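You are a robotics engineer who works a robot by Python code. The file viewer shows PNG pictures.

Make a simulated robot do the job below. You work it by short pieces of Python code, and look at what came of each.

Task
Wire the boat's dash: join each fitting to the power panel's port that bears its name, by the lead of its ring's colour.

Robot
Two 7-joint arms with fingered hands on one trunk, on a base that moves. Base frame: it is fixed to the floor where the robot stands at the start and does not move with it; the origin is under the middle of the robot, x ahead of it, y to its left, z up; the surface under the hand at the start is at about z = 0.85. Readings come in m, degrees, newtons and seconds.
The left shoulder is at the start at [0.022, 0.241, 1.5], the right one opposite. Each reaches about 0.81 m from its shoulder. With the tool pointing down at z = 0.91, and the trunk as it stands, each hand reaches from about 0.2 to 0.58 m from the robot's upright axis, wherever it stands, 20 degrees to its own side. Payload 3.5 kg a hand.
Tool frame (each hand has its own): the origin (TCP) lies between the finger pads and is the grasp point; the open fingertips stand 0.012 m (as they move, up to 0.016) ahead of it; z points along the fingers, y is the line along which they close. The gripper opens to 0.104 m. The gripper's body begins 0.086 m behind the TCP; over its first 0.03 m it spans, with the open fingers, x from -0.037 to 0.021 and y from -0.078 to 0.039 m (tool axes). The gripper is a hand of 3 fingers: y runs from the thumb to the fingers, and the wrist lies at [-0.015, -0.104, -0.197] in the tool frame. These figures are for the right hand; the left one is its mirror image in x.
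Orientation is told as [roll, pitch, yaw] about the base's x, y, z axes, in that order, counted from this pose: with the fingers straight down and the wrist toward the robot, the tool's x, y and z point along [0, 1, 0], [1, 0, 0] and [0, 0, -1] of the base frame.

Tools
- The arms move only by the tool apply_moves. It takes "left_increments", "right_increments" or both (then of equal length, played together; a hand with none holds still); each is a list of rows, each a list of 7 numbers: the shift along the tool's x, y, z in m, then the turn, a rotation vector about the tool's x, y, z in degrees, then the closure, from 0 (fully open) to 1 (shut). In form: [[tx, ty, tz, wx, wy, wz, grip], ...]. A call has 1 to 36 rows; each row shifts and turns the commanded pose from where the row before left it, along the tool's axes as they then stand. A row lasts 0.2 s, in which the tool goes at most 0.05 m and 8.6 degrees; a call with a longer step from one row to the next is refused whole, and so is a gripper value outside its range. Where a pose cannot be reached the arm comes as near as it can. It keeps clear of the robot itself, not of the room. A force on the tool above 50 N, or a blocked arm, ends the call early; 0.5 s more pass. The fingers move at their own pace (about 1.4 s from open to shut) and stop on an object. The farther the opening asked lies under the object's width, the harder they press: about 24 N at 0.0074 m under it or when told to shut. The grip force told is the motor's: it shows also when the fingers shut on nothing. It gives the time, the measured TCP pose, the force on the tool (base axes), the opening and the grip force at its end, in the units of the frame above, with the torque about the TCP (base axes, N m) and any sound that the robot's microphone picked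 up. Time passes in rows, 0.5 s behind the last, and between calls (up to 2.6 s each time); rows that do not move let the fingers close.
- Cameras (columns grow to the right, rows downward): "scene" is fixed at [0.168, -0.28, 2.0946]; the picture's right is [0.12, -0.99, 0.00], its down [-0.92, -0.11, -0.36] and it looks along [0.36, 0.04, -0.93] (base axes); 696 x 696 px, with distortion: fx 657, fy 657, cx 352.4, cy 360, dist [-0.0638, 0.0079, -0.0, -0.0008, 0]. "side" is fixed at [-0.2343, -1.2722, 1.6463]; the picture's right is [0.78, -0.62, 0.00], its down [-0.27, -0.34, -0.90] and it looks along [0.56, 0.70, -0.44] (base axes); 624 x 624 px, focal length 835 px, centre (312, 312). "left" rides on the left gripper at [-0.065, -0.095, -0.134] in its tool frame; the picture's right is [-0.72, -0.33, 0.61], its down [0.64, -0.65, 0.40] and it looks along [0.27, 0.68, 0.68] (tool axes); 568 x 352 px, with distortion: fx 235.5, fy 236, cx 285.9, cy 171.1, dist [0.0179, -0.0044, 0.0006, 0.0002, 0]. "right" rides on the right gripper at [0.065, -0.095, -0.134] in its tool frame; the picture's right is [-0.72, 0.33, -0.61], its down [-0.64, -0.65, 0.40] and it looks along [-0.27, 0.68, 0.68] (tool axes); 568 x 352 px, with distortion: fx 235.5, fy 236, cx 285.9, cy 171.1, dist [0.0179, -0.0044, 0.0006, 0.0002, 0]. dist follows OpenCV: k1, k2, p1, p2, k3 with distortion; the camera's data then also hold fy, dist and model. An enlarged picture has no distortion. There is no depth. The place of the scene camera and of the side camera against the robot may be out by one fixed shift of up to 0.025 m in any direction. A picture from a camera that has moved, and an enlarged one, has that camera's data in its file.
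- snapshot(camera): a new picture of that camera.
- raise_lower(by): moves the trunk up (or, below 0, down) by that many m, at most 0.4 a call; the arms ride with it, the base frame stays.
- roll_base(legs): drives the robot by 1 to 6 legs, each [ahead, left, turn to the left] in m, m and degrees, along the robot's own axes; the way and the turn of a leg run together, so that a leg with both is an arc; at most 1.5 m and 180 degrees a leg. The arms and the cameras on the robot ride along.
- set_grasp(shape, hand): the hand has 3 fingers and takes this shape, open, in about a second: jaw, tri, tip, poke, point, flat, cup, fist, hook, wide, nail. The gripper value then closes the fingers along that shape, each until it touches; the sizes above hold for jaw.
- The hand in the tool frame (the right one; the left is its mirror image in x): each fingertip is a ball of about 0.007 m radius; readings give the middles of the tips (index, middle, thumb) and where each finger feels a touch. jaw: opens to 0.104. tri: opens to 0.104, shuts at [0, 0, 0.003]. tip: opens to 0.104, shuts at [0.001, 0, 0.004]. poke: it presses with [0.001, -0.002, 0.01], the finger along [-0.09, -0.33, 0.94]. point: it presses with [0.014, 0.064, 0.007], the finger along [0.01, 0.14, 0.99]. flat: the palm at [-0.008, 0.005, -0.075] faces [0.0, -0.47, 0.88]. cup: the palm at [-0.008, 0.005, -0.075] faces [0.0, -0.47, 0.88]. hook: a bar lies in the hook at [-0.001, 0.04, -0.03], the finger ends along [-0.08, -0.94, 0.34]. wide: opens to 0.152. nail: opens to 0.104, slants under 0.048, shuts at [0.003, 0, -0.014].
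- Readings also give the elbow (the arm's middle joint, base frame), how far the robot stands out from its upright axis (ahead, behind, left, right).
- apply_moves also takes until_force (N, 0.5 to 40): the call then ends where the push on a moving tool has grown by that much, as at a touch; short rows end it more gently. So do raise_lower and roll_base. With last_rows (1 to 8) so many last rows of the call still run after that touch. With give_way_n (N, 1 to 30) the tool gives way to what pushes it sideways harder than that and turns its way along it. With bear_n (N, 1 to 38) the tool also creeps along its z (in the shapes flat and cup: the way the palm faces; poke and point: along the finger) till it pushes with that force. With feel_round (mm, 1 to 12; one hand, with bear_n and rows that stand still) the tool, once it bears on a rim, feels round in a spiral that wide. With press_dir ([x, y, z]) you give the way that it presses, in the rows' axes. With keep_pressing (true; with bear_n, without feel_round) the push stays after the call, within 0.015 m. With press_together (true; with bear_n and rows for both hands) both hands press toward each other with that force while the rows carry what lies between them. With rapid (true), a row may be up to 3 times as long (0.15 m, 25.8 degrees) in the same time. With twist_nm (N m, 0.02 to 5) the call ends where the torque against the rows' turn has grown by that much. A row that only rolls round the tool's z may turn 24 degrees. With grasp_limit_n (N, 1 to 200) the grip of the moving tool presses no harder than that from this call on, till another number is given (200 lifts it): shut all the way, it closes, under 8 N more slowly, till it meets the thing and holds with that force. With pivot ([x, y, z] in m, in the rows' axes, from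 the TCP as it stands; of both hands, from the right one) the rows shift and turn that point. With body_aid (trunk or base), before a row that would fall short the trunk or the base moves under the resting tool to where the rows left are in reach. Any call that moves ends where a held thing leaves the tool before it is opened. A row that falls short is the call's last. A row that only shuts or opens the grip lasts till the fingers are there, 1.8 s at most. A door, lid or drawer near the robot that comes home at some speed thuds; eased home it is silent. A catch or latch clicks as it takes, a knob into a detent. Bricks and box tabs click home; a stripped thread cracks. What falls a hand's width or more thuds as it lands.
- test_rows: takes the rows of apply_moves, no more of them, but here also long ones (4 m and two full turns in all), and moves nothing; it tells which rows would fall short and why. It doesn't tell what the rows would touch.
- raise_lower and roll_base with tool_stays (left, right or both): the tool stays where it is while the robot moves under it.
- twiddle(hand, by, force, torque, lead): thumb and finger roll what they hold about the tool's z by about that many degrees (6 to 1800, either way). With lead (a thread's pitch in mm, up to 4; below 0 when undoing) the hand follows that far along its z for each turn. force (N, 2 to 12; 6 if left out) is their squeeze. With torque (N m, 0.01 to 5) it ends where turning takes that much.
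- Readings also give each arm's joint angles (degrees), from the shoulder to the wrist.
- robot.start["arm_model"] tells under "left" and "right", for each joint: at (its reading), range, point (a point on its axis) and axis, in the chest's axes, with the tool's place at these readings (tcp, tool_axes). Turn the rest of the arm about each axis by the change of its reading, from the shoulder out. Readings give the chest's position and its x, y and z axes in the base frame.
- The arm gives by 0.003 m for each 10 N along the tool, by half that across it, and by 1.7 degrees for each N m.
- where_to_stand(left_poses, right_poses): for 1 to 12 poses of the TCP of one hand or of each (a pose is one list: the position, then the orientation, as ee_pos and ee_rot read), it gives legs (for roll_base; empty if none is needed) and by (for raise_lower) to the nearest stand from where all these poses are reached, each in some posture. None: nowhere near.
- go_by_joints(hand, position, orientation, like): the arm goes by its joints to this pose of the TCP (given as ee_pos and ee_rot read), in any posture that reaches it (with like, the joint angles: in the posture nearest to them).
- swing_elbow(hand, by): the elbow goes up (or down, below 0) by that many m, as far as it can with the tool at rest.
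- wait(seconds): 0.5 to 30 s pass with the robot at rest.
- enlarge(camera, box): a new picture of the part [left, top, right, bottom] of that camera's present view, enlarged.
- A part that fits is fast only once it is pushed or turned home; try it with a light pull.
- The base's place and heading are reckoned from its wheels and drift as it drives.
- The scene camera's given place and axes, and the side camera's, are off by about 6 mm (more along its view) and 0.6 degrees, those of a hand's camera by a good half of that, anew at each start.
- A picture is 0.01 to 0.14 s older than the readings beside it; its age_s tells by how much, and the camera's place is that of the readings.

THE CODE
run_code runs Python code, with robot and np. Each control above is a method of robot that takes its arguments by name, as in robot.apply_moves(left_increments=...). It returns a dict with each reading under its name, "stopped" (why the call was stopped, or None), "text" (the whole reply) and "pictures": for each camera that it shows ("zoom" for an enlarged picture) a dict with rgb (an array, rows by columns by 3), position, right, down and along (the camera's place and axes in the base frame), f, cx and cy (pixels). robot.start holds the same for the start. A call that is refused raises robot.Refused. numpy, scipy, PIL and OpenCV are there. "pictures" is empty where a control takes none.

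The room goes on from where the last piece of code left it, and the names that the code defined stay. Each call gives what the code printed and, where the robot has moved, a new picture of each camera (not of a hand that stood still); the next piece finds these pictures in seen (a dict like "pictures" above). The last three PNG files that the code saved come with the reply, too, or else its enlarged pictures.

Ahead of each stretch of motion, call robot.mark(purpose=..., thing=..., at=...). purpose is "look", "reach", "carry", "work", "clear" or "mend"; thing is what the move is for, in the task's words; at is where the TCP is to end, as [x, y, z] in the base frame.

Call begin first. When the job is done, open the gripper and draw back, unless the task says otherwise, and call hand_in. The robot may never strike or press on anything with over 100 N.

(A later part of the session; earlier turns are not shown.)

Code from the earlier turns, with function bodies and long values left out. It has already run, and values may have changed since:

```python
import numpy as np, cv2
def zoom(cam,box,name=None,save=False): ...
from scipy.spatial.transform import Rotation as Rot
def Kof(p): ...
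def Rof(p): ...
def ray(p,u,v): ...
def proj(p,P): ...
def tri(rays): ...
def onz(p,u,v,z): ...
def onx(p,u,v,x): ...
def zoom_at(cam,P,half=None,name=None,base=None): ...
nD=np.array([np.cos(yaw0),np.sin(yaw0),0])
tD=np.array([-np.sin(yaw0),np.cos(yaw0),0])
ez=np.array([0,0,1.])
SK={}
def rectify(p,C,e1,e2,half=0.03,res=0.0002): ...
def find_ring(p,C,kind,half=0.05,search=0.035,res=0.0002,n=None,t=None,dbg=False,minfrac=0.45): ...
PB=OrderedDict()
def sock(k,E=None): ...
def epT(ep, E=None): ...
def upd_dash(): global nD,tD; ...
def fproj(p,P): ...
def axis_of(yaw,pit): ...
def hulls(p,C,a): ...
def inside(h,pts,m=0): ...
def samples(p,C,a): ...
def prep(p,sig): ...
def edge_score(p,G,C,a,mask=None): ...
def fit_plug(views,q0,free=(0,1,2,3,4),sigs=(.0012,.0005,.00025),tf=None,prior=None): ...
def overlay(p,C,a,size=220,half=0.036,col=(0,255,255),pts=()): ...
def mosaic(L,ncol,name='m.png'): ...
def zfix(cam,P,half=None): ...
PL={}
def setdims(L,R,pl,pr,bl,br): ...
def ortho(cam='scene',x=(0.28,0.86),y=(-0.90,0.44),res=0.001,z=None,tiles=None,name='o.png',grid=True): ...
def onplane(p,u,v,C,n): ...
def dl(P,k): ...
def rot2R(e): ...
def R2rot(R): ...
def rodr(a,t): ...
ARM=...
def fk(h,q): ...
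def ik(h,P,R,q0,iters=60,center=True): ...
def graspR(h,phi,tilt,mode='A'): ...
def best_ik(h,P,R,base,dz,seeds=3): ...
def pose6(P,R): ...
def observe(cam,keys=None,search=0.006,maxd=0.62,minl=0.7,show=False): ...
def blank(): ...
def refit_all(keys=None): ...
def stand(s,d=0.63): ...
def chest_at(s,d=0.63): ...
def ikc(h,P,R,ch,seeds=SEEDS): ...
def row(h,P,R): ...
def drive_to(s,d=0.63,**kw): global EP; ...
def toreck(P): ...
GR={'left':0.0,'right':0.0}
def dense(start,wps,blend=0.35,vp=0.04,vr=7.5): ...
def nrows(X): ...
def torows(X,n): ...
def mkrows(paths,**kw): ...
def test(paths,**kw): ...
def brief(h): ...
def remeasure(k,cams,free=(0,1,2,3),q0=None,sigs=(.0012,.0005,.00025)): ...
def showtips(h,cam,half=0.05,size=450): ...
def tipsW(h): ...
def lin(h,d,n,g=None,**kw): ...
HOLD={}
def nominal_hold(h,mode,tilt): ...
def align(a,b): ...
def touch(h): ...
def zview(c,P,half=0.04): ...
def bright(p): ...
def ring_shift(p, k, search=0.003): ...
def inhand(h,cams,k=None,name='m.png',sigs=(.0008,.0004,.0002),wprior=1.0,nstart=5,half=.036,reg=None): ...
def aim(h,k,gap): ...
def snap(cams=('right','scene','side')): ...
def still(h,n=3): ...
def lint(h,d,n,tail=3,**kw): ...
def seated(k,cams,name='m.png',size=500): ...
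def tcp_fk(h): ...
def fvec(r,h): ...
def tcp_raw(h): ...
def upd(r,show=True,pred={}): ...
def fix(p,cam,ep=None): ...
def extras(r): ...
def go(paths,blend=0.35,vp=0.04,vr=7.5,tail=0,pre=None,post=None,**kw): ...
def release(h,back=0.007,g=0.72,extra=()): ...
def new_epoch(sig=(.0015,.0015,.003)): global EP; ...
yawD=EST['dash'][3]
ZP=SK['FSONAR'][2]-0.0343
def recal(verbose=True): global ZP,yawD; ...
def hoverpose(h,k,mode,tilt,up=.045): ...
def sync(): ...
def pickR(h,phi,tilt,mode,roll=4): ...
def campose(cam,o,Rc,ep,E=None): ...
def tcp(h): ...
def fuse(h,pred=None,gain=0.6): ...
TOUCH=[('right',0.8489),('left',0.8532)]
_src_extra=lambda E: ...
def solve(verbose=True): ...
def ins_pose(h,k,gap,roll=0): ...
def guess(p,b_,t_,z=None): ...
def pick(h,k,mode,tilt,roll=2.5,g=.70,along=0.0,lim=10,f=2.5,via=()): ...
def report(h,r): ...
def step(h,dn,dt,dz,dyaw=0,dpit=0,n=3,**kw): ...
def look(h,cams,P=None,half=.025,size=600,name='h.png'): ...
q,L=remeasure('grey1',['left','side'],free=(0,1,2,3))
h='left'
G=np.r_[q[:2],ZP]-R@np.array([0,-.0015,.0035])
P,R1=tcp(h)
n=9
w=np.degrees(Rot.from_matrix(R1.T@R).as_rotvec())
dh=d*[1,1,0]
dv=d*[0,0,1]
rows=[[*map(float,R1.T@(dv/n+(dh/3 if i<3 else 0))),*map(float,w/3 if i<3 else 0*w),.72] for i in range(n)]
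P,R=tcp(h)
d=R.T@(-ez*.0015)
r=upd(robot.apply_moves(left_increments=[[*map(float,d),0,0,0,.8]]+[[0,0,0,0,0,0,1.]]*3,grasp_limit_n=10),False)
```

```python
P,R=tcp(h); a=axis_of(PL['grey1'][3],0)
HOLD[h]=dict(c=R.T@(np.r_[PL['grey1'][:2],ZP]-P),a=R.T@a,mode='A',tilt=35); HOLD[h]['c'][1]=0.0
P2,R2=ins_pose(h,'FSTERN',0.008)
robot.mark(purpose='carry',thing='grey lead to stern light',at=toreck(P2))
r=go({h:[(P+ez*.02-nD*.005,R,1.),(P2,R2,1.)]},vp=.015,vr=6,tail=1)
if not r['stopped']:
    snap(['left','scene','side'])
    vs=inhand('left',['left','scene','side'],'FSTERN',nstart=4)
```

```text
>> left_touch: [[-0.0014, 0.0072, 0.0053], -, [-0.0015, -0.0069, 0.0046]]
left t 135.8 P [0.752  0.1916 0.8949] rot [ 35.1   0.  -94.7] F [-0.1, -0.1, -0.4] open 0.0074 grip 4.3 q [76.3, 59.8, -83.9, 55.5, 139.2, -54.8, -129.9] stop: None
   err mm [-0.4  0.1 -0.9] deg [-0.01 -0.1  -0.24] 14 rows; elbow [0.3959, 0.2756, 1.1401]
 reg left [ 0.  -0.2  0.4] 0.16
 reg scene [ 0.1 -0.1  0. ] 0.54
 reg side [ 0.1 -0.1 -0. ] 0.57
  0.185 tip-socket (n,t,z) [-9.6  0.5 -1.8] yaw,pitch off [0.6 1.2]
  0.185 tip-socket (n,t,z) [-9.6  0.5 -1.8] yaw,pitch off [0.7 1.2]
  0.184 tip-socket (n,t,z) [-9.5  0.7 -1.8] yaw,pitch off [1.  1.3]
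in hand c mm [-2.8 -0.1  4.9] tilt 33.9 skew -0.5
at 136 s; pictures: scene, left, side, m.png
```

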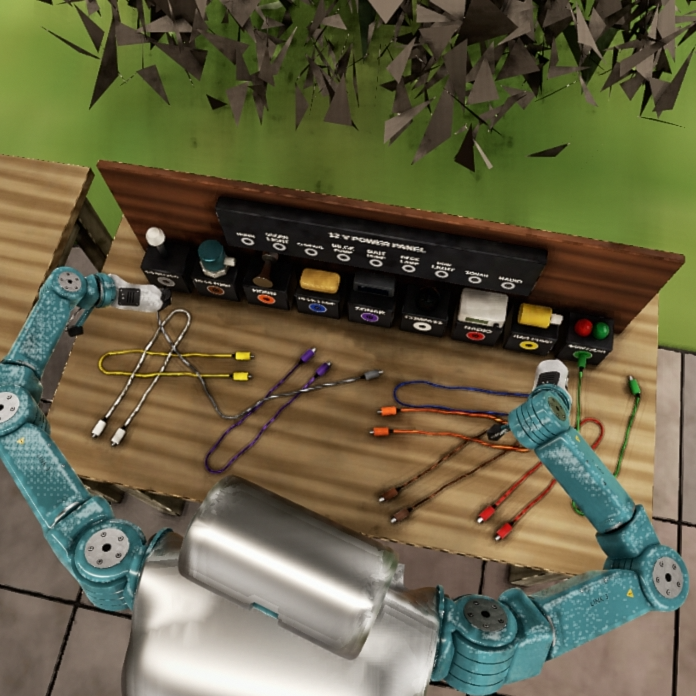

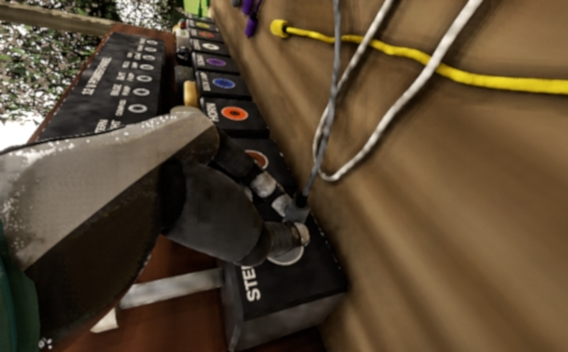

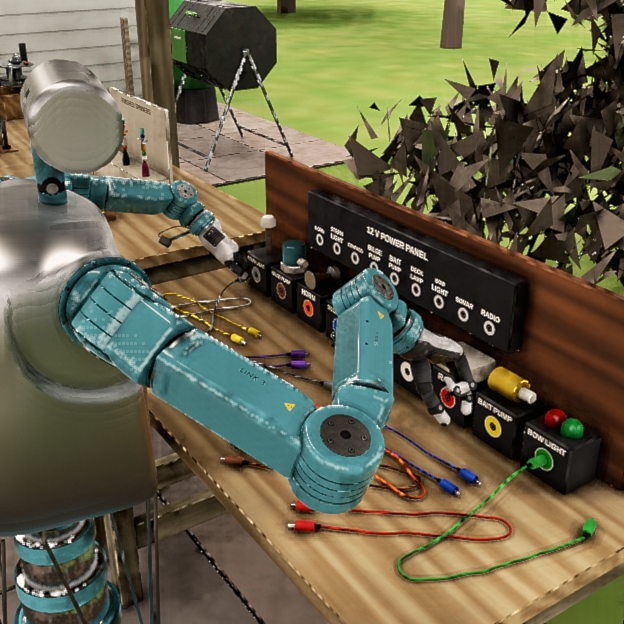

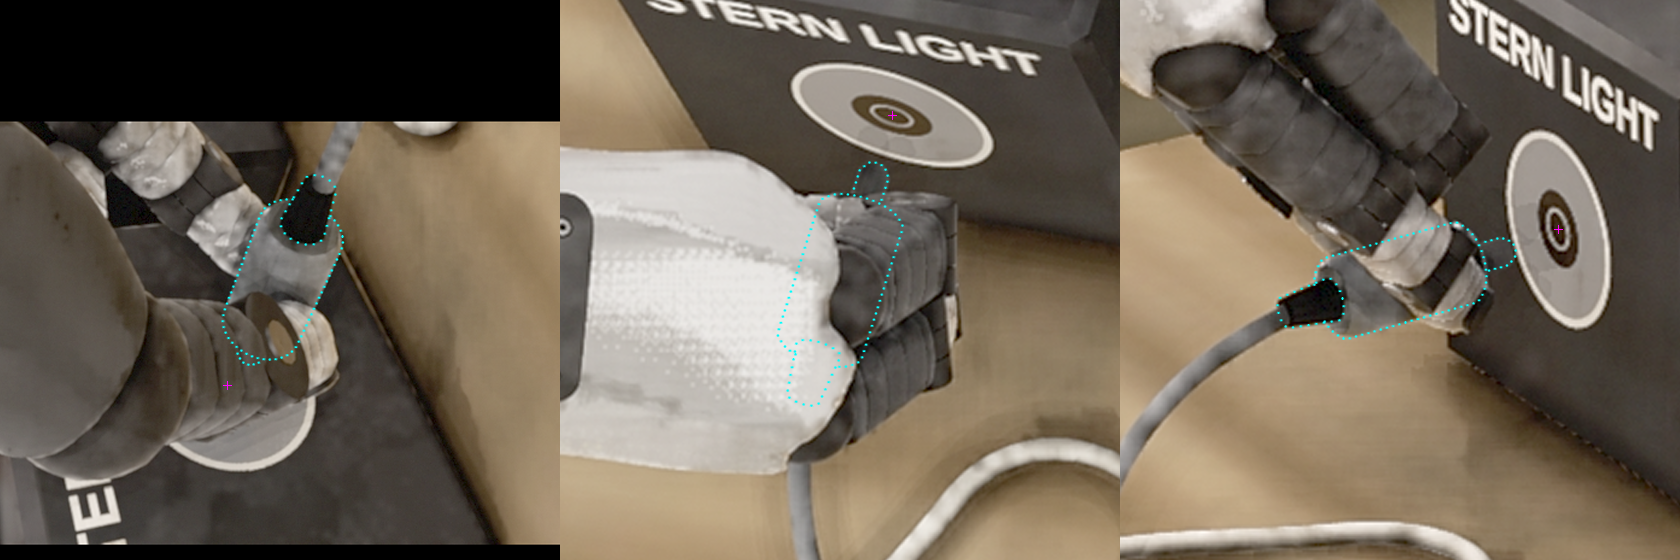

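```python
Pa,Ra=aim('left','FSTERN',0.002)
robot.mark(purpose='work',thing='grey plug into stern light',at=toreck(Pa+nD*.011))
r=go({'left':[(Pa,Ra,1.)]},vp=.002,vr=1,blend=.15);report('left',r)
if not r['stopped']:
    snap(['left','scene','side'])
    vs=inhand('left',['left','scene','side'],'FSTERN',nstart=2)
```

```text
>> left_touch: [[0.0001, 0.0084, 0.0056], -, [-0.0014, -0.0068, 0.0051]]
left t 137.1 P [0.7598 0.1906 0.897 ] rot [ 33.9   0.2 -95.2] F [0.3, -0.9, 0.4] open 0.0074 grip 4.3 q [77.7, 57.1, -84.0, 51.0, 138.2, -57.9, -129.5] stop: None
   err mm [ 0.2 -0.1 -0.2] deg [ 0.2  -0.02  0.12] 5 rows; elbow [0.4073, 0.2688, 1.1418]
F n,t,z [0.3, -0.9, 0.4] T [0.01, -0.01, 0.02] TCP [-25.3  -0.2   5.4] rot [33.9, 0.2, -95.2] grip 4.3 [[0.0001, 0.0084, 0.0056], None, [-0.0014, -0.0068, 0.0051]] None []
 reg left [ 0.2 -0.9  1.9] 0.12
 reg scene [ 0.  -0.1  0. ] 0.43
 reg side [ 0.1 -0.1 -0. ] 0.51
  0.157 tip-socket (n,t,z) [-1.9  1.8 -1.1] yaw,pitch off [ 0.4 -0. ]
  0.157 tip-socket (n,t,z) [-1.9  1.8 -1.1] yaw,pitch off [ 0.4 -0. ]
in hand c mm [-3.3 -1.8  5.5] tilt 33.9 skew -0.8
at 137 s; pictures: scene, left, side, m.png
```

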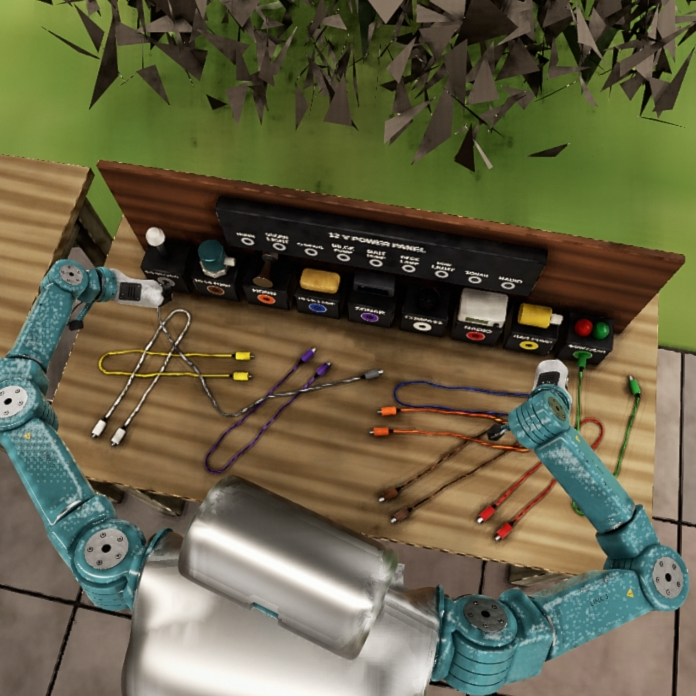

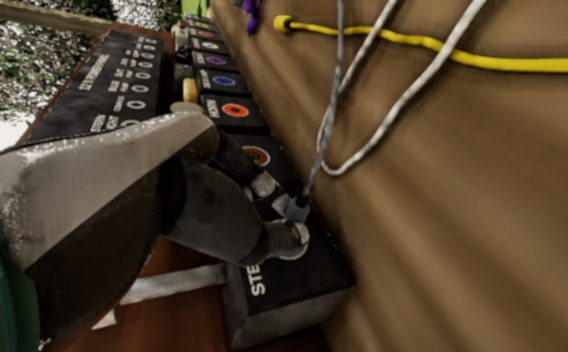

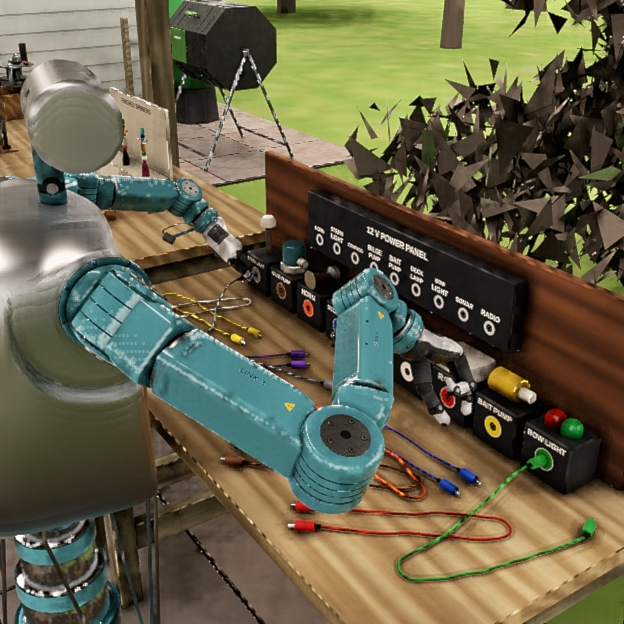

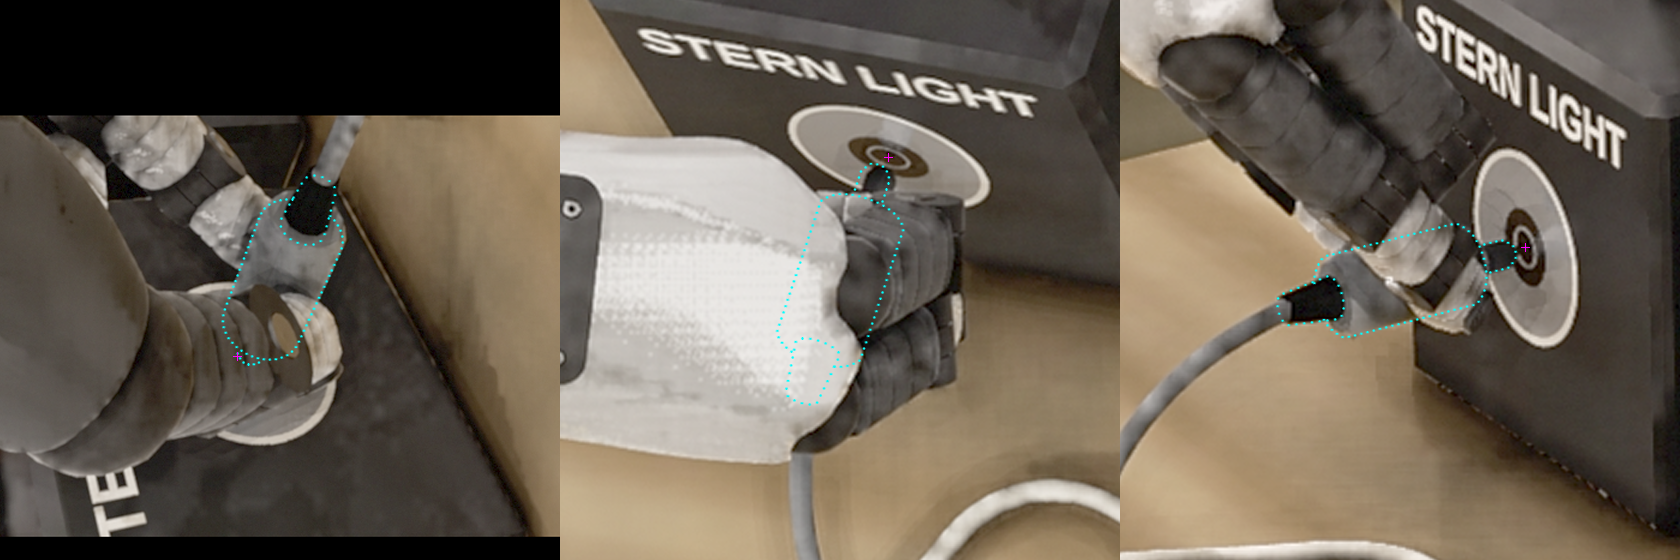

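```python
P,R=tcp(h)
rows=[[*map(float,R.T@(-tD*.0016+ez*.001+nD*.0005)),0,0,0,1.]]+[[*map(float,R.T@(nD*.001)),0,0,0,1.]]*7
r=upd(robot.apply_moves(left_increments=rows,until_force=2.5),False);report(h,r)
snap(['left','scene','side'])
vs=inhand('left',['left','scene','side'],'FSTERN',nstart=3)
```

```text
F n,t,z [-0.9, 1.1, 0.6] T [-0.02, -0.03, -0.01] TCP [-20.6  -0.9   6.5] rot [33.9, 0.2, -95.1] grip 6.3 [[-0.002, 0.0079, 0.0046], None, [-0.0021, -0.0065, 0.0048]] stopped in row 8 (left hand): the force on the tool changed by as much as was asked; the commanded pose now lies on the row's line, as far along as the tool got []
 reg left [0.9 0.6 0. ] 0.18
 reg scene [ 0.1 -0.1  0. ] 0.32
 reg side [ 0.1 -0.   0. ] 0.45
  0.203 tip-socket (n,t,z) [1.5 0.3 0.2] yaw,pitch off [ 4.7 -0.5]
  0.137 tip-socket (n,t,z) [ 3.5  1.9 -0.8] yaw,pitch off [1.3 0.8]
  0.133 tip-socket (n,t,z) [ 3.7  2.2 -0.7] yaw,pitch off [1.8 1. ]
in hand c mm [-4.1  0.7  4.6] tilt 34.4 skew -5.0
at 139 s; pictures: scene, left, side, m.png
```

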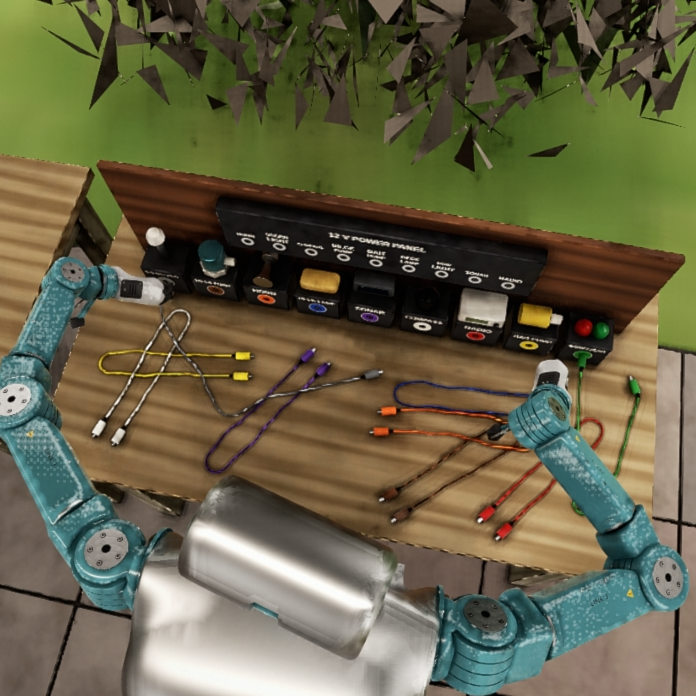

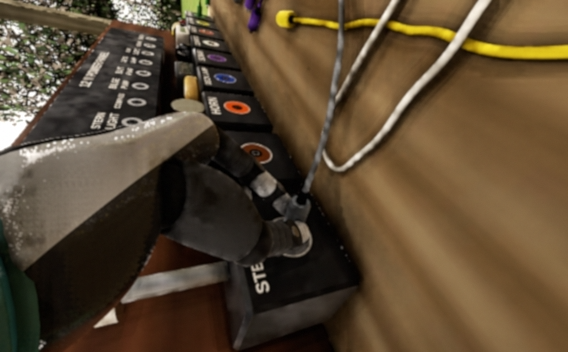

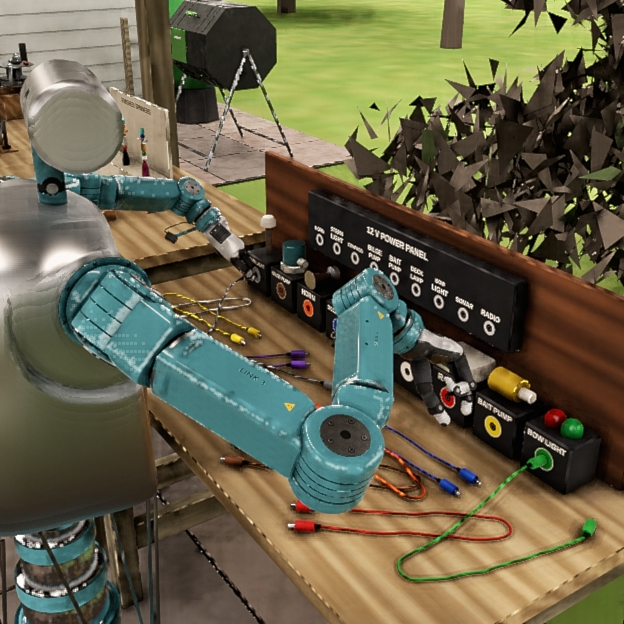

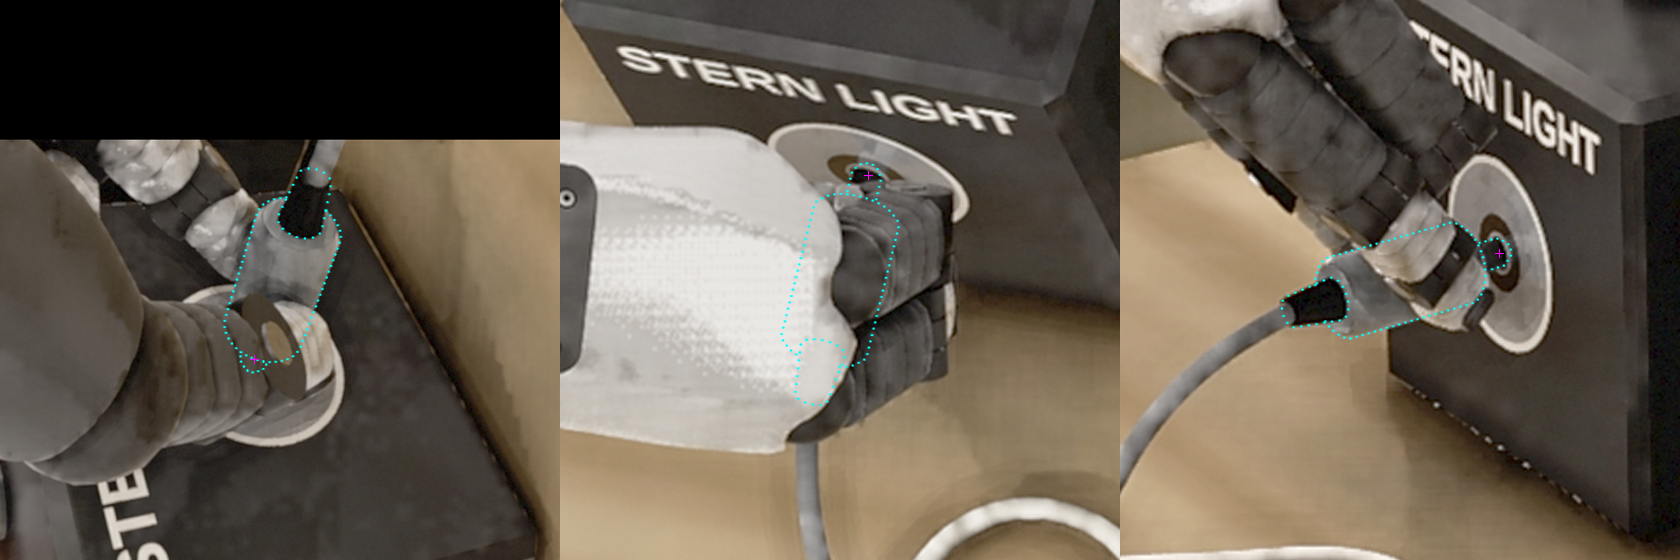

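```python
r=step(h,1.0,1.5,0,n=1,grasp_limit_n=16)
r=step(h,5,0.3,0,dyaw=-1,n=3)
snap(['left','scene','side'])
vs=inhand('left',['left','scene','side'],'FSTERN',nstart=3)
```

```text
F n,t,z [-1.52 -0.44 -0.11] T [-0.01, -0.01, 0.03] TCP [-20.8  -0.4   6.3] rot [33.9, 0.1, -95.2] grip 7.6 [[-0.0011, 0.008, 0.0047], None, [-0.0003, -0.0052, 0.0041]] None []
F n,t,z [-3.17  2.34  3.7 ] T [0.12, 0.06, 0.03] TCP [-14.3  -0.4   9.9] rot [34.0, 0.0, -96.3] grip 13.0 [[-0.0042, 0.0053, 0.0094], None, [-0.0028, -0.006, 0.008]] None []
 reg left [-0.2 -0.3  0.3] 0.18
 reg scene [0.1 0.  0. ] 0.14
 reg side [ 0.1 -0.1 -0. ] 0.41
  0.095 tip-socket (n,t,z) [ 8.7 -0.4 -1.6] yaw,pitch off [ 2.1 -9.4]
  0.081 tip-socket (n,t,z) [ 9.9 -2.2  5. ] yaw,pitch off [-0.5 -0.4]
  0.081 tip-socket (n,t,z) [8.3 0.8 3.1] yaw,pitch off [ 4.3 -4. ]
in hand c mm [-4.   0.8  6.6] tilt 43.5 skew -3.6
at 142 s; pictures: scene, left, side, m.png
```

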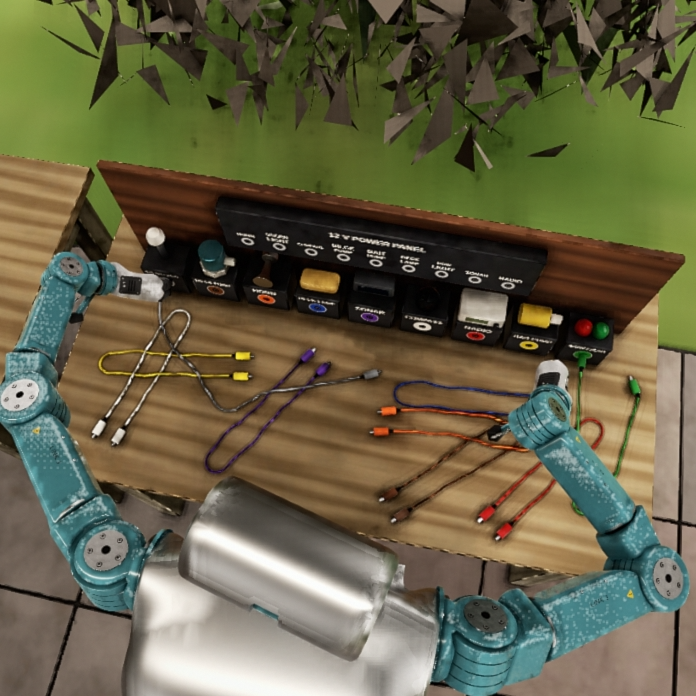

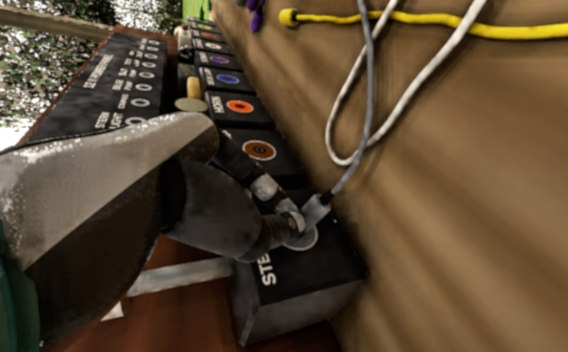

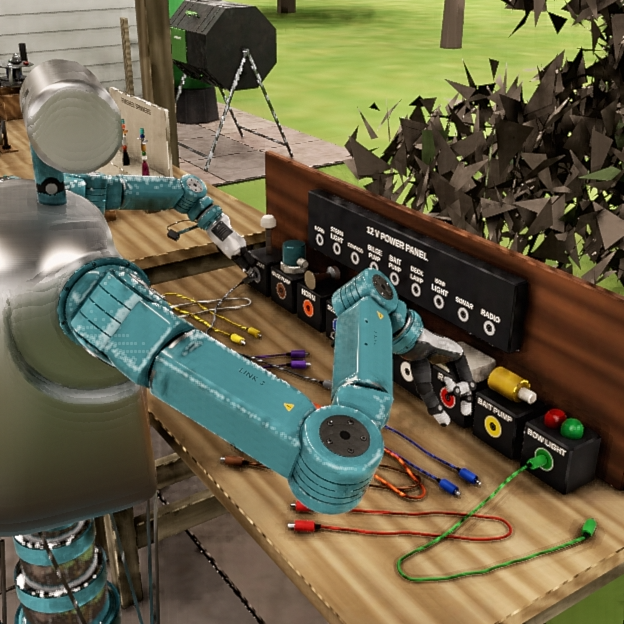

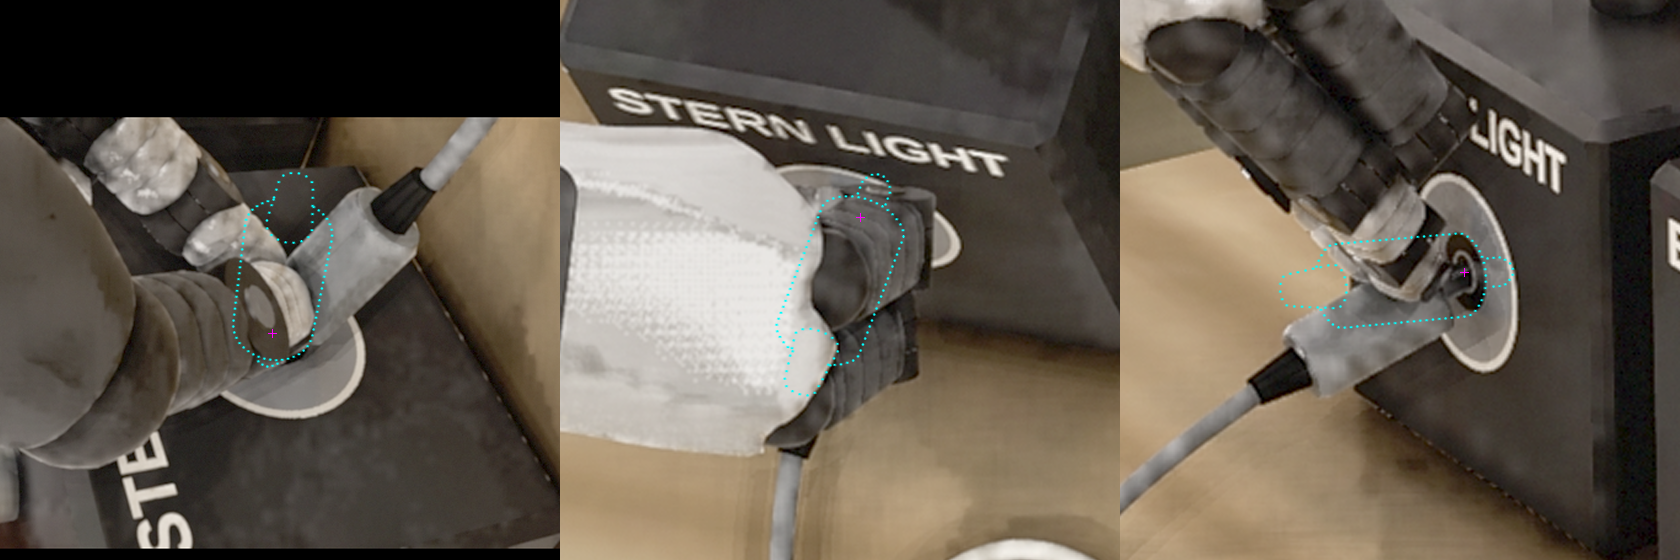

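```python
P,R=tcp(h)
robot.mark(purpose='mend',thing='grey plug',at=toreck(P-nD*.022+ez*.012))
r=go({h:[(P-nD*.003+ez*.005,R,.92),(P-nD*.022+ez*.012,R,.76)]},vp=.008,blend=.15,tail=1)
snap(['left','scene','side'])
look('left',['left','side','scene'],SK['FSTERN']-nD*.02-ez*.01,half=.05,size=500)
```

```text
left t 143.3 P [0.7498 0.1916 0.9095] rot [ 33.7   0.2 -96.2] F [-0.5, 0.2, 0.5] open 0.0233 grip 0.0 q [78.1, 60.1, -83.0, 55.9, 136.4, -58.3, -127.4] stop: None
   err mm [ 1.   0.2 -4. ] deg [0.23 0.28 0.1 ] 5 rows; elbow [0.3951, 0.2777, 1.146]
at 143 s; pictures: scene, left, side, h.png
```

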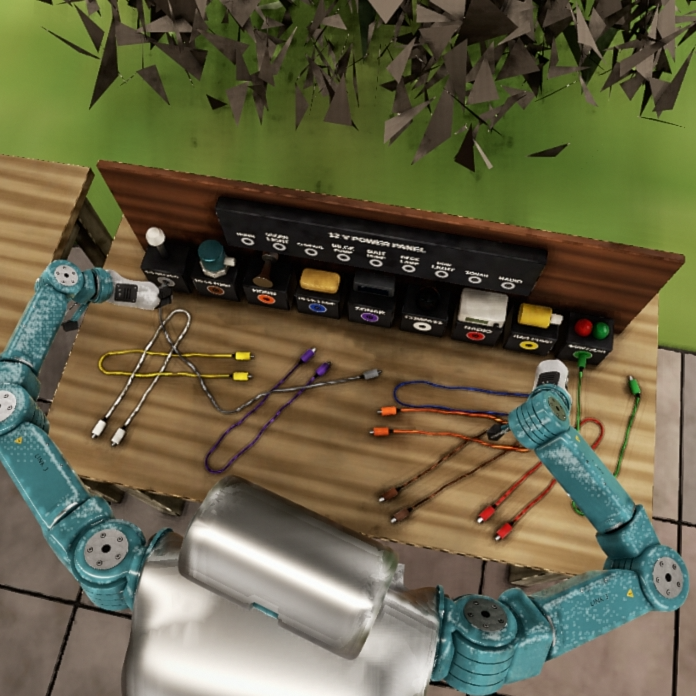

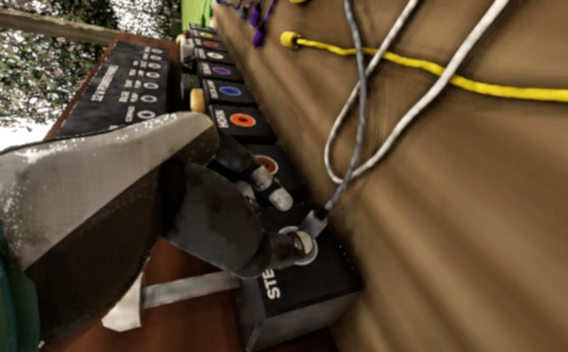

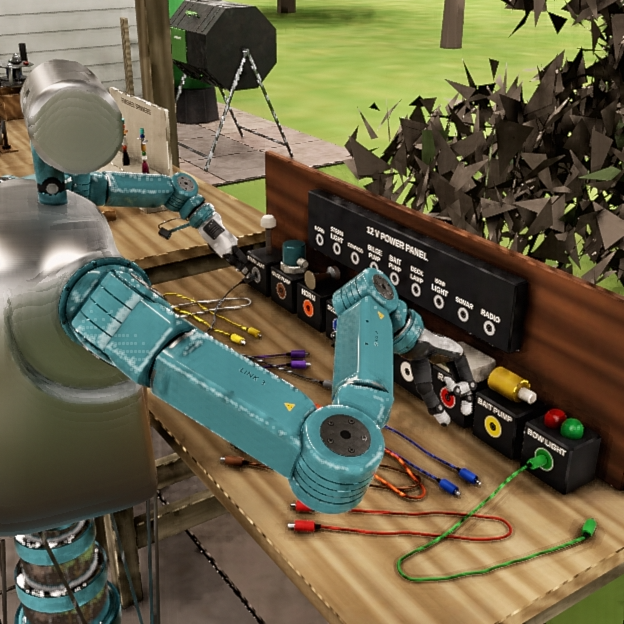

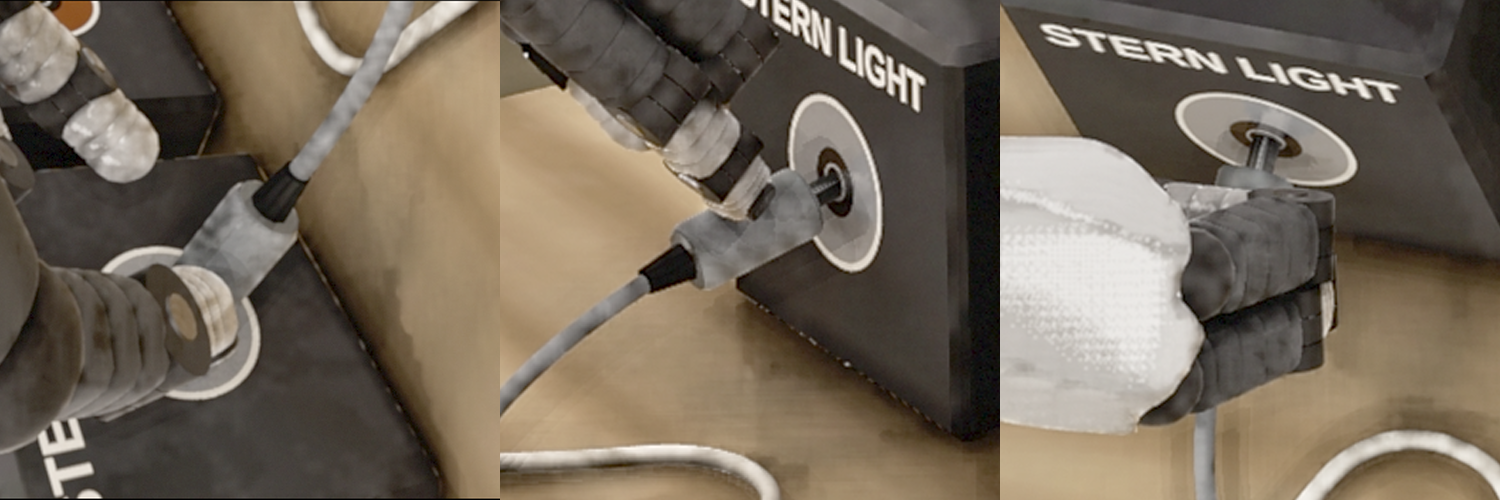

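```python
def loose(k,cams,inits=((.0015,0,15),(.003,0,8),(.002,4,12),(.002,-4,5)),name='m.png',size=450):
    C=SK[k]-nD*.02; vs=[]
    for c in cams:
        v=zview(c,C+nD*.005)
        if c in('left','right'):
            v,sh,s=ring_shift(v,k,.003); print(' reg',c,np.round(sh*1000,1),round(s,2))
        vs.append(bright(v))
    res=[]
    for dpt,yw,pt in inits:
        a=axis_of(yawD+np.radians(yw),np.radians(pt)); q0=np.r_[SK[k]-a*(.023-dpt),yawD+np.radians(yw),np.radians(pt)]
        def prior(q):
            a=axis_of(*q[3:]); d=q[:3]-SK[k]; d=d-a*(d@nD)/(a@nD); return .01*((d@tD/.0007)**2+(d[2]/.0007)**2)
        res.append(fit_plug(vs,q0,prior=prior,sigs=(.0012,.0005,.0002))[::-1])
    res.sort(key=lambda t:-t[0])
    for s,q in res[:3]:
        d=q[:3]+axis_of(*q[3:])*.023-SK[k]; print(k,'  %.3f'%s,'tip-socket (n,t,z)',np.round(np.array([d@nD,d@tD,d[2]])*1000,1),'yaw,pitch off',np.round(np.degrees([q[3]-yawD,q[4]]),1))
    q=res[0][1]; mosaic([overlay(v,q[:3],axis_of(*q[3:]),size=size,half=.04) for v in vs],len(vs),name); return q
qg=loose('FSTERN',['left','side','scene'],name='a.png')
a=axis_of(*qg[3:]); R=graspR(h,yawD,33,'A'); R=align(nD,a)@R
Bt=qg[:3]-a*.0205
G=Bt-R@np.array([-.0008,-.0012,.003]); print(G,R2rot(R))
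P,_=tcp(h)
r=go({h:[(G+ez*.015,R,.76),(G,R,.78)]},vp=.012,vr=5,tail=1)
snap(['left','scene','side'])
look('left',['left','side'],Bt,half=.035,size=600)
```

```text
reg left [-0.1  0.2 -0.4] 0.22
FSTERN   0.240 tip-socket (n,t,z) [1.6 0.1 0.3] yaw,pitch off [-1.  14.7]
FSTERN   0.240 tip-socket (n,t,z) [1.6 0.1 0.3] yaw,pitch off [-1.  14.7]
FSTERN   0.240 tip-socket (n,t,z) [1.6 0.1 0.2] yaw,pitch off [-0.9 14.6]
[0.743  0.1919 0.8835] [ 47.7026   0.1284 -95.8252]
left t 145.1 P [0.743  0.192  0.8828] rot [ 47.9   0.1 -95.8] F [0.7, 0.3, -0.4] open 0.0237 grip 0.0 q [59.9, 65.3, -69.6, 65.4, 144.7, -44.5, -145.9] stop: None
   err mm [-0.   0.1 -0.7] deg [-0.05 -0.19 -0.  ] 7 rows; elbow [0.3565, 0.2961, 1.1242]
at 145 s; pictures: scene, left, side, a.png, h.png
```

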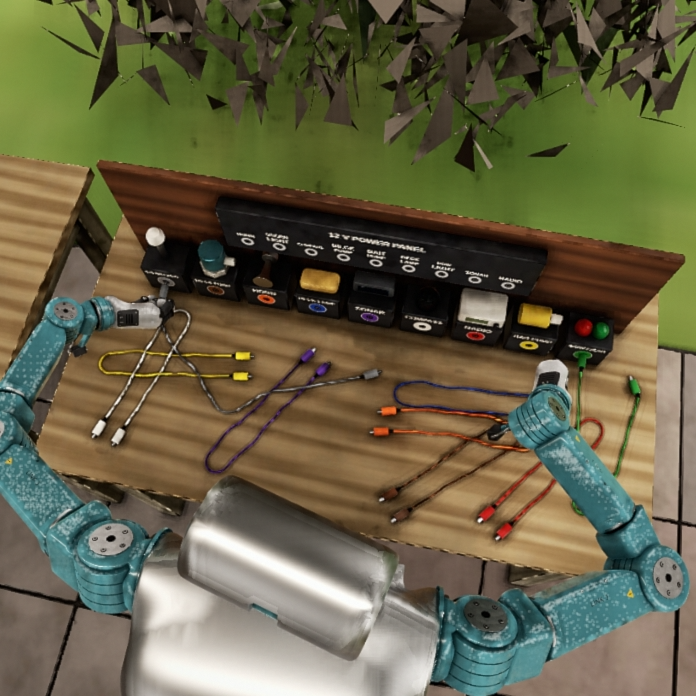

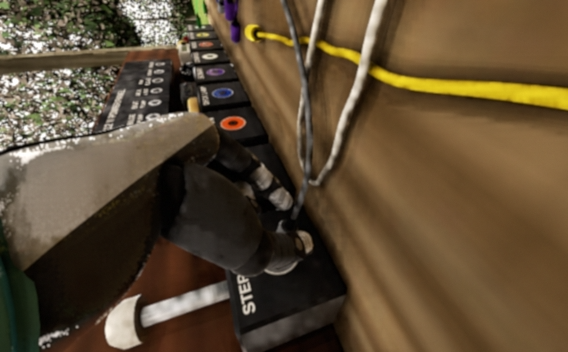

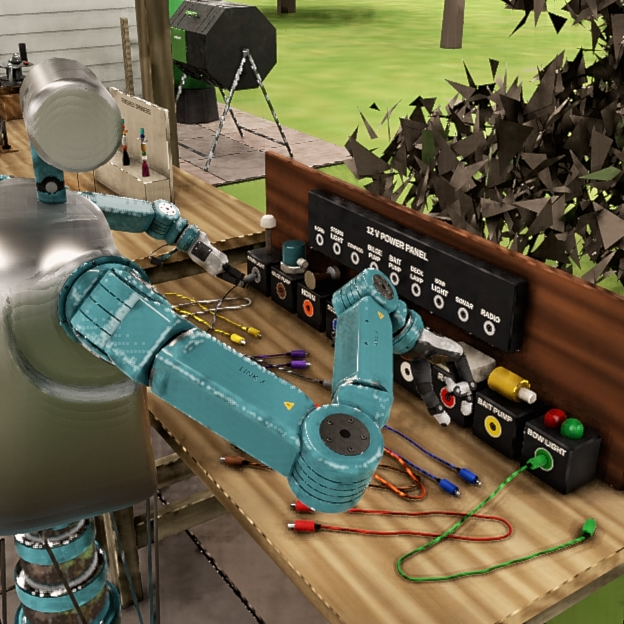

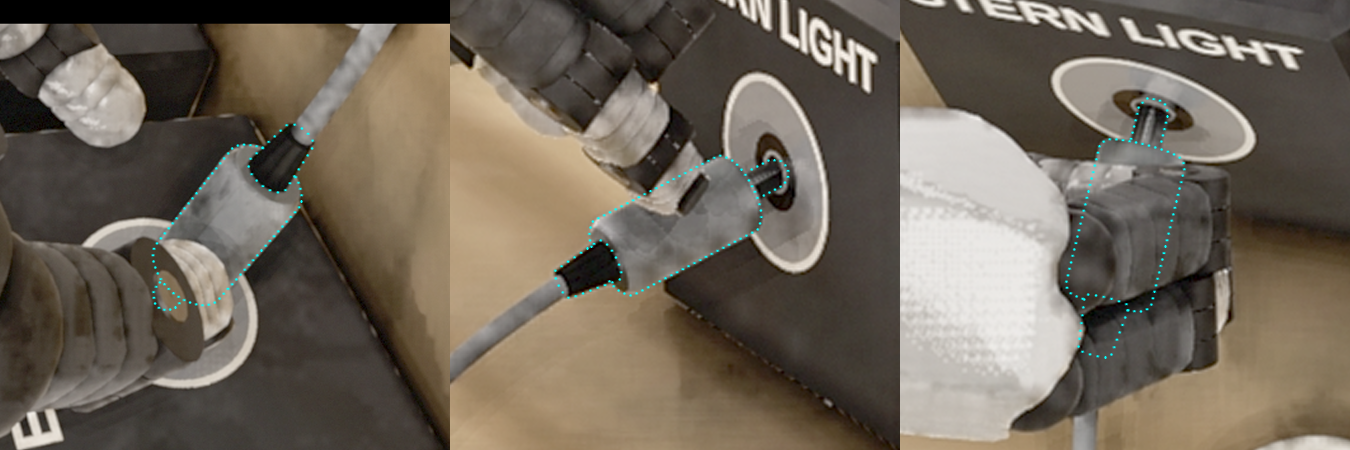

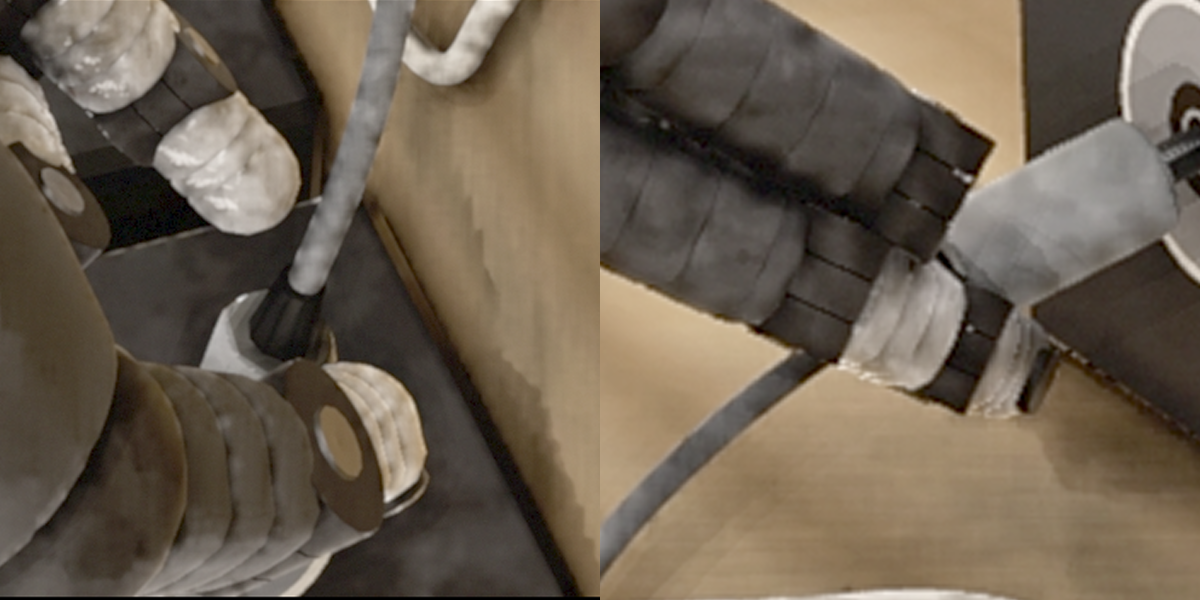

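```python
r=upd(robot.apply_moves(left_increments=[[0,0,0,0,0,0,1.]]*4,grasp_limit_n=14),False);GR[h]=1.;extras(r);brief(h)
snap(['left','scene','side'])
qg=loose('FSTERN',['left','side','scene'],name='a.png',inits=((.0016,-1,14.7),(.003,0,10)))
P,R=tcp(h);HOLD[h]=dict(c=R.T@(qg[:3]-P),a=R.T@axis_of(*qg[3:]),mode='A',tilt=33);print(HOLD[h])
look('left',['left','side'],Bt,half=.03,size=600)
```

```text
>> left_mean force: [-0.76, 0.16, -0.03] | left_touch: [[-0.0023, 0.0022, 0.0059], -, [-0.0013, -0.005, 0.0052]] | right_mean force: [-0.08, -0.18, 0.05]
left t 147.4 P [0.7428 0.192  0.8828] rot [ 47.9   0.1 -95.8] F [-2.1, 0.1, 0.1] open 0.0 grip 5.8 q [59.9, 65.4, -69.6, 65.6, 144.7, -44.4, -145.8] stop: None
 reg left [ 0.   0.2 -0.4] 0.26
FSTERN   0.229 tip-socket (n,t,z) [ 1.2 -0.3  1.2] yaw,pitch off [-4.5 21.6]
FSTERN   0.227 tip-socket (n,t,z) [1.4 0.1 0.2] yaw,pitch off [-1.9 16.8]
{'c': array([ 0.0161, -0.002 ,  0.0154]), 'a': array([0.8952, 0.0561, 0.4421]), 'mode': 'A', 'tilt': 33}
at 147 s; pictures: scene, left, side, a.png, h.png
```

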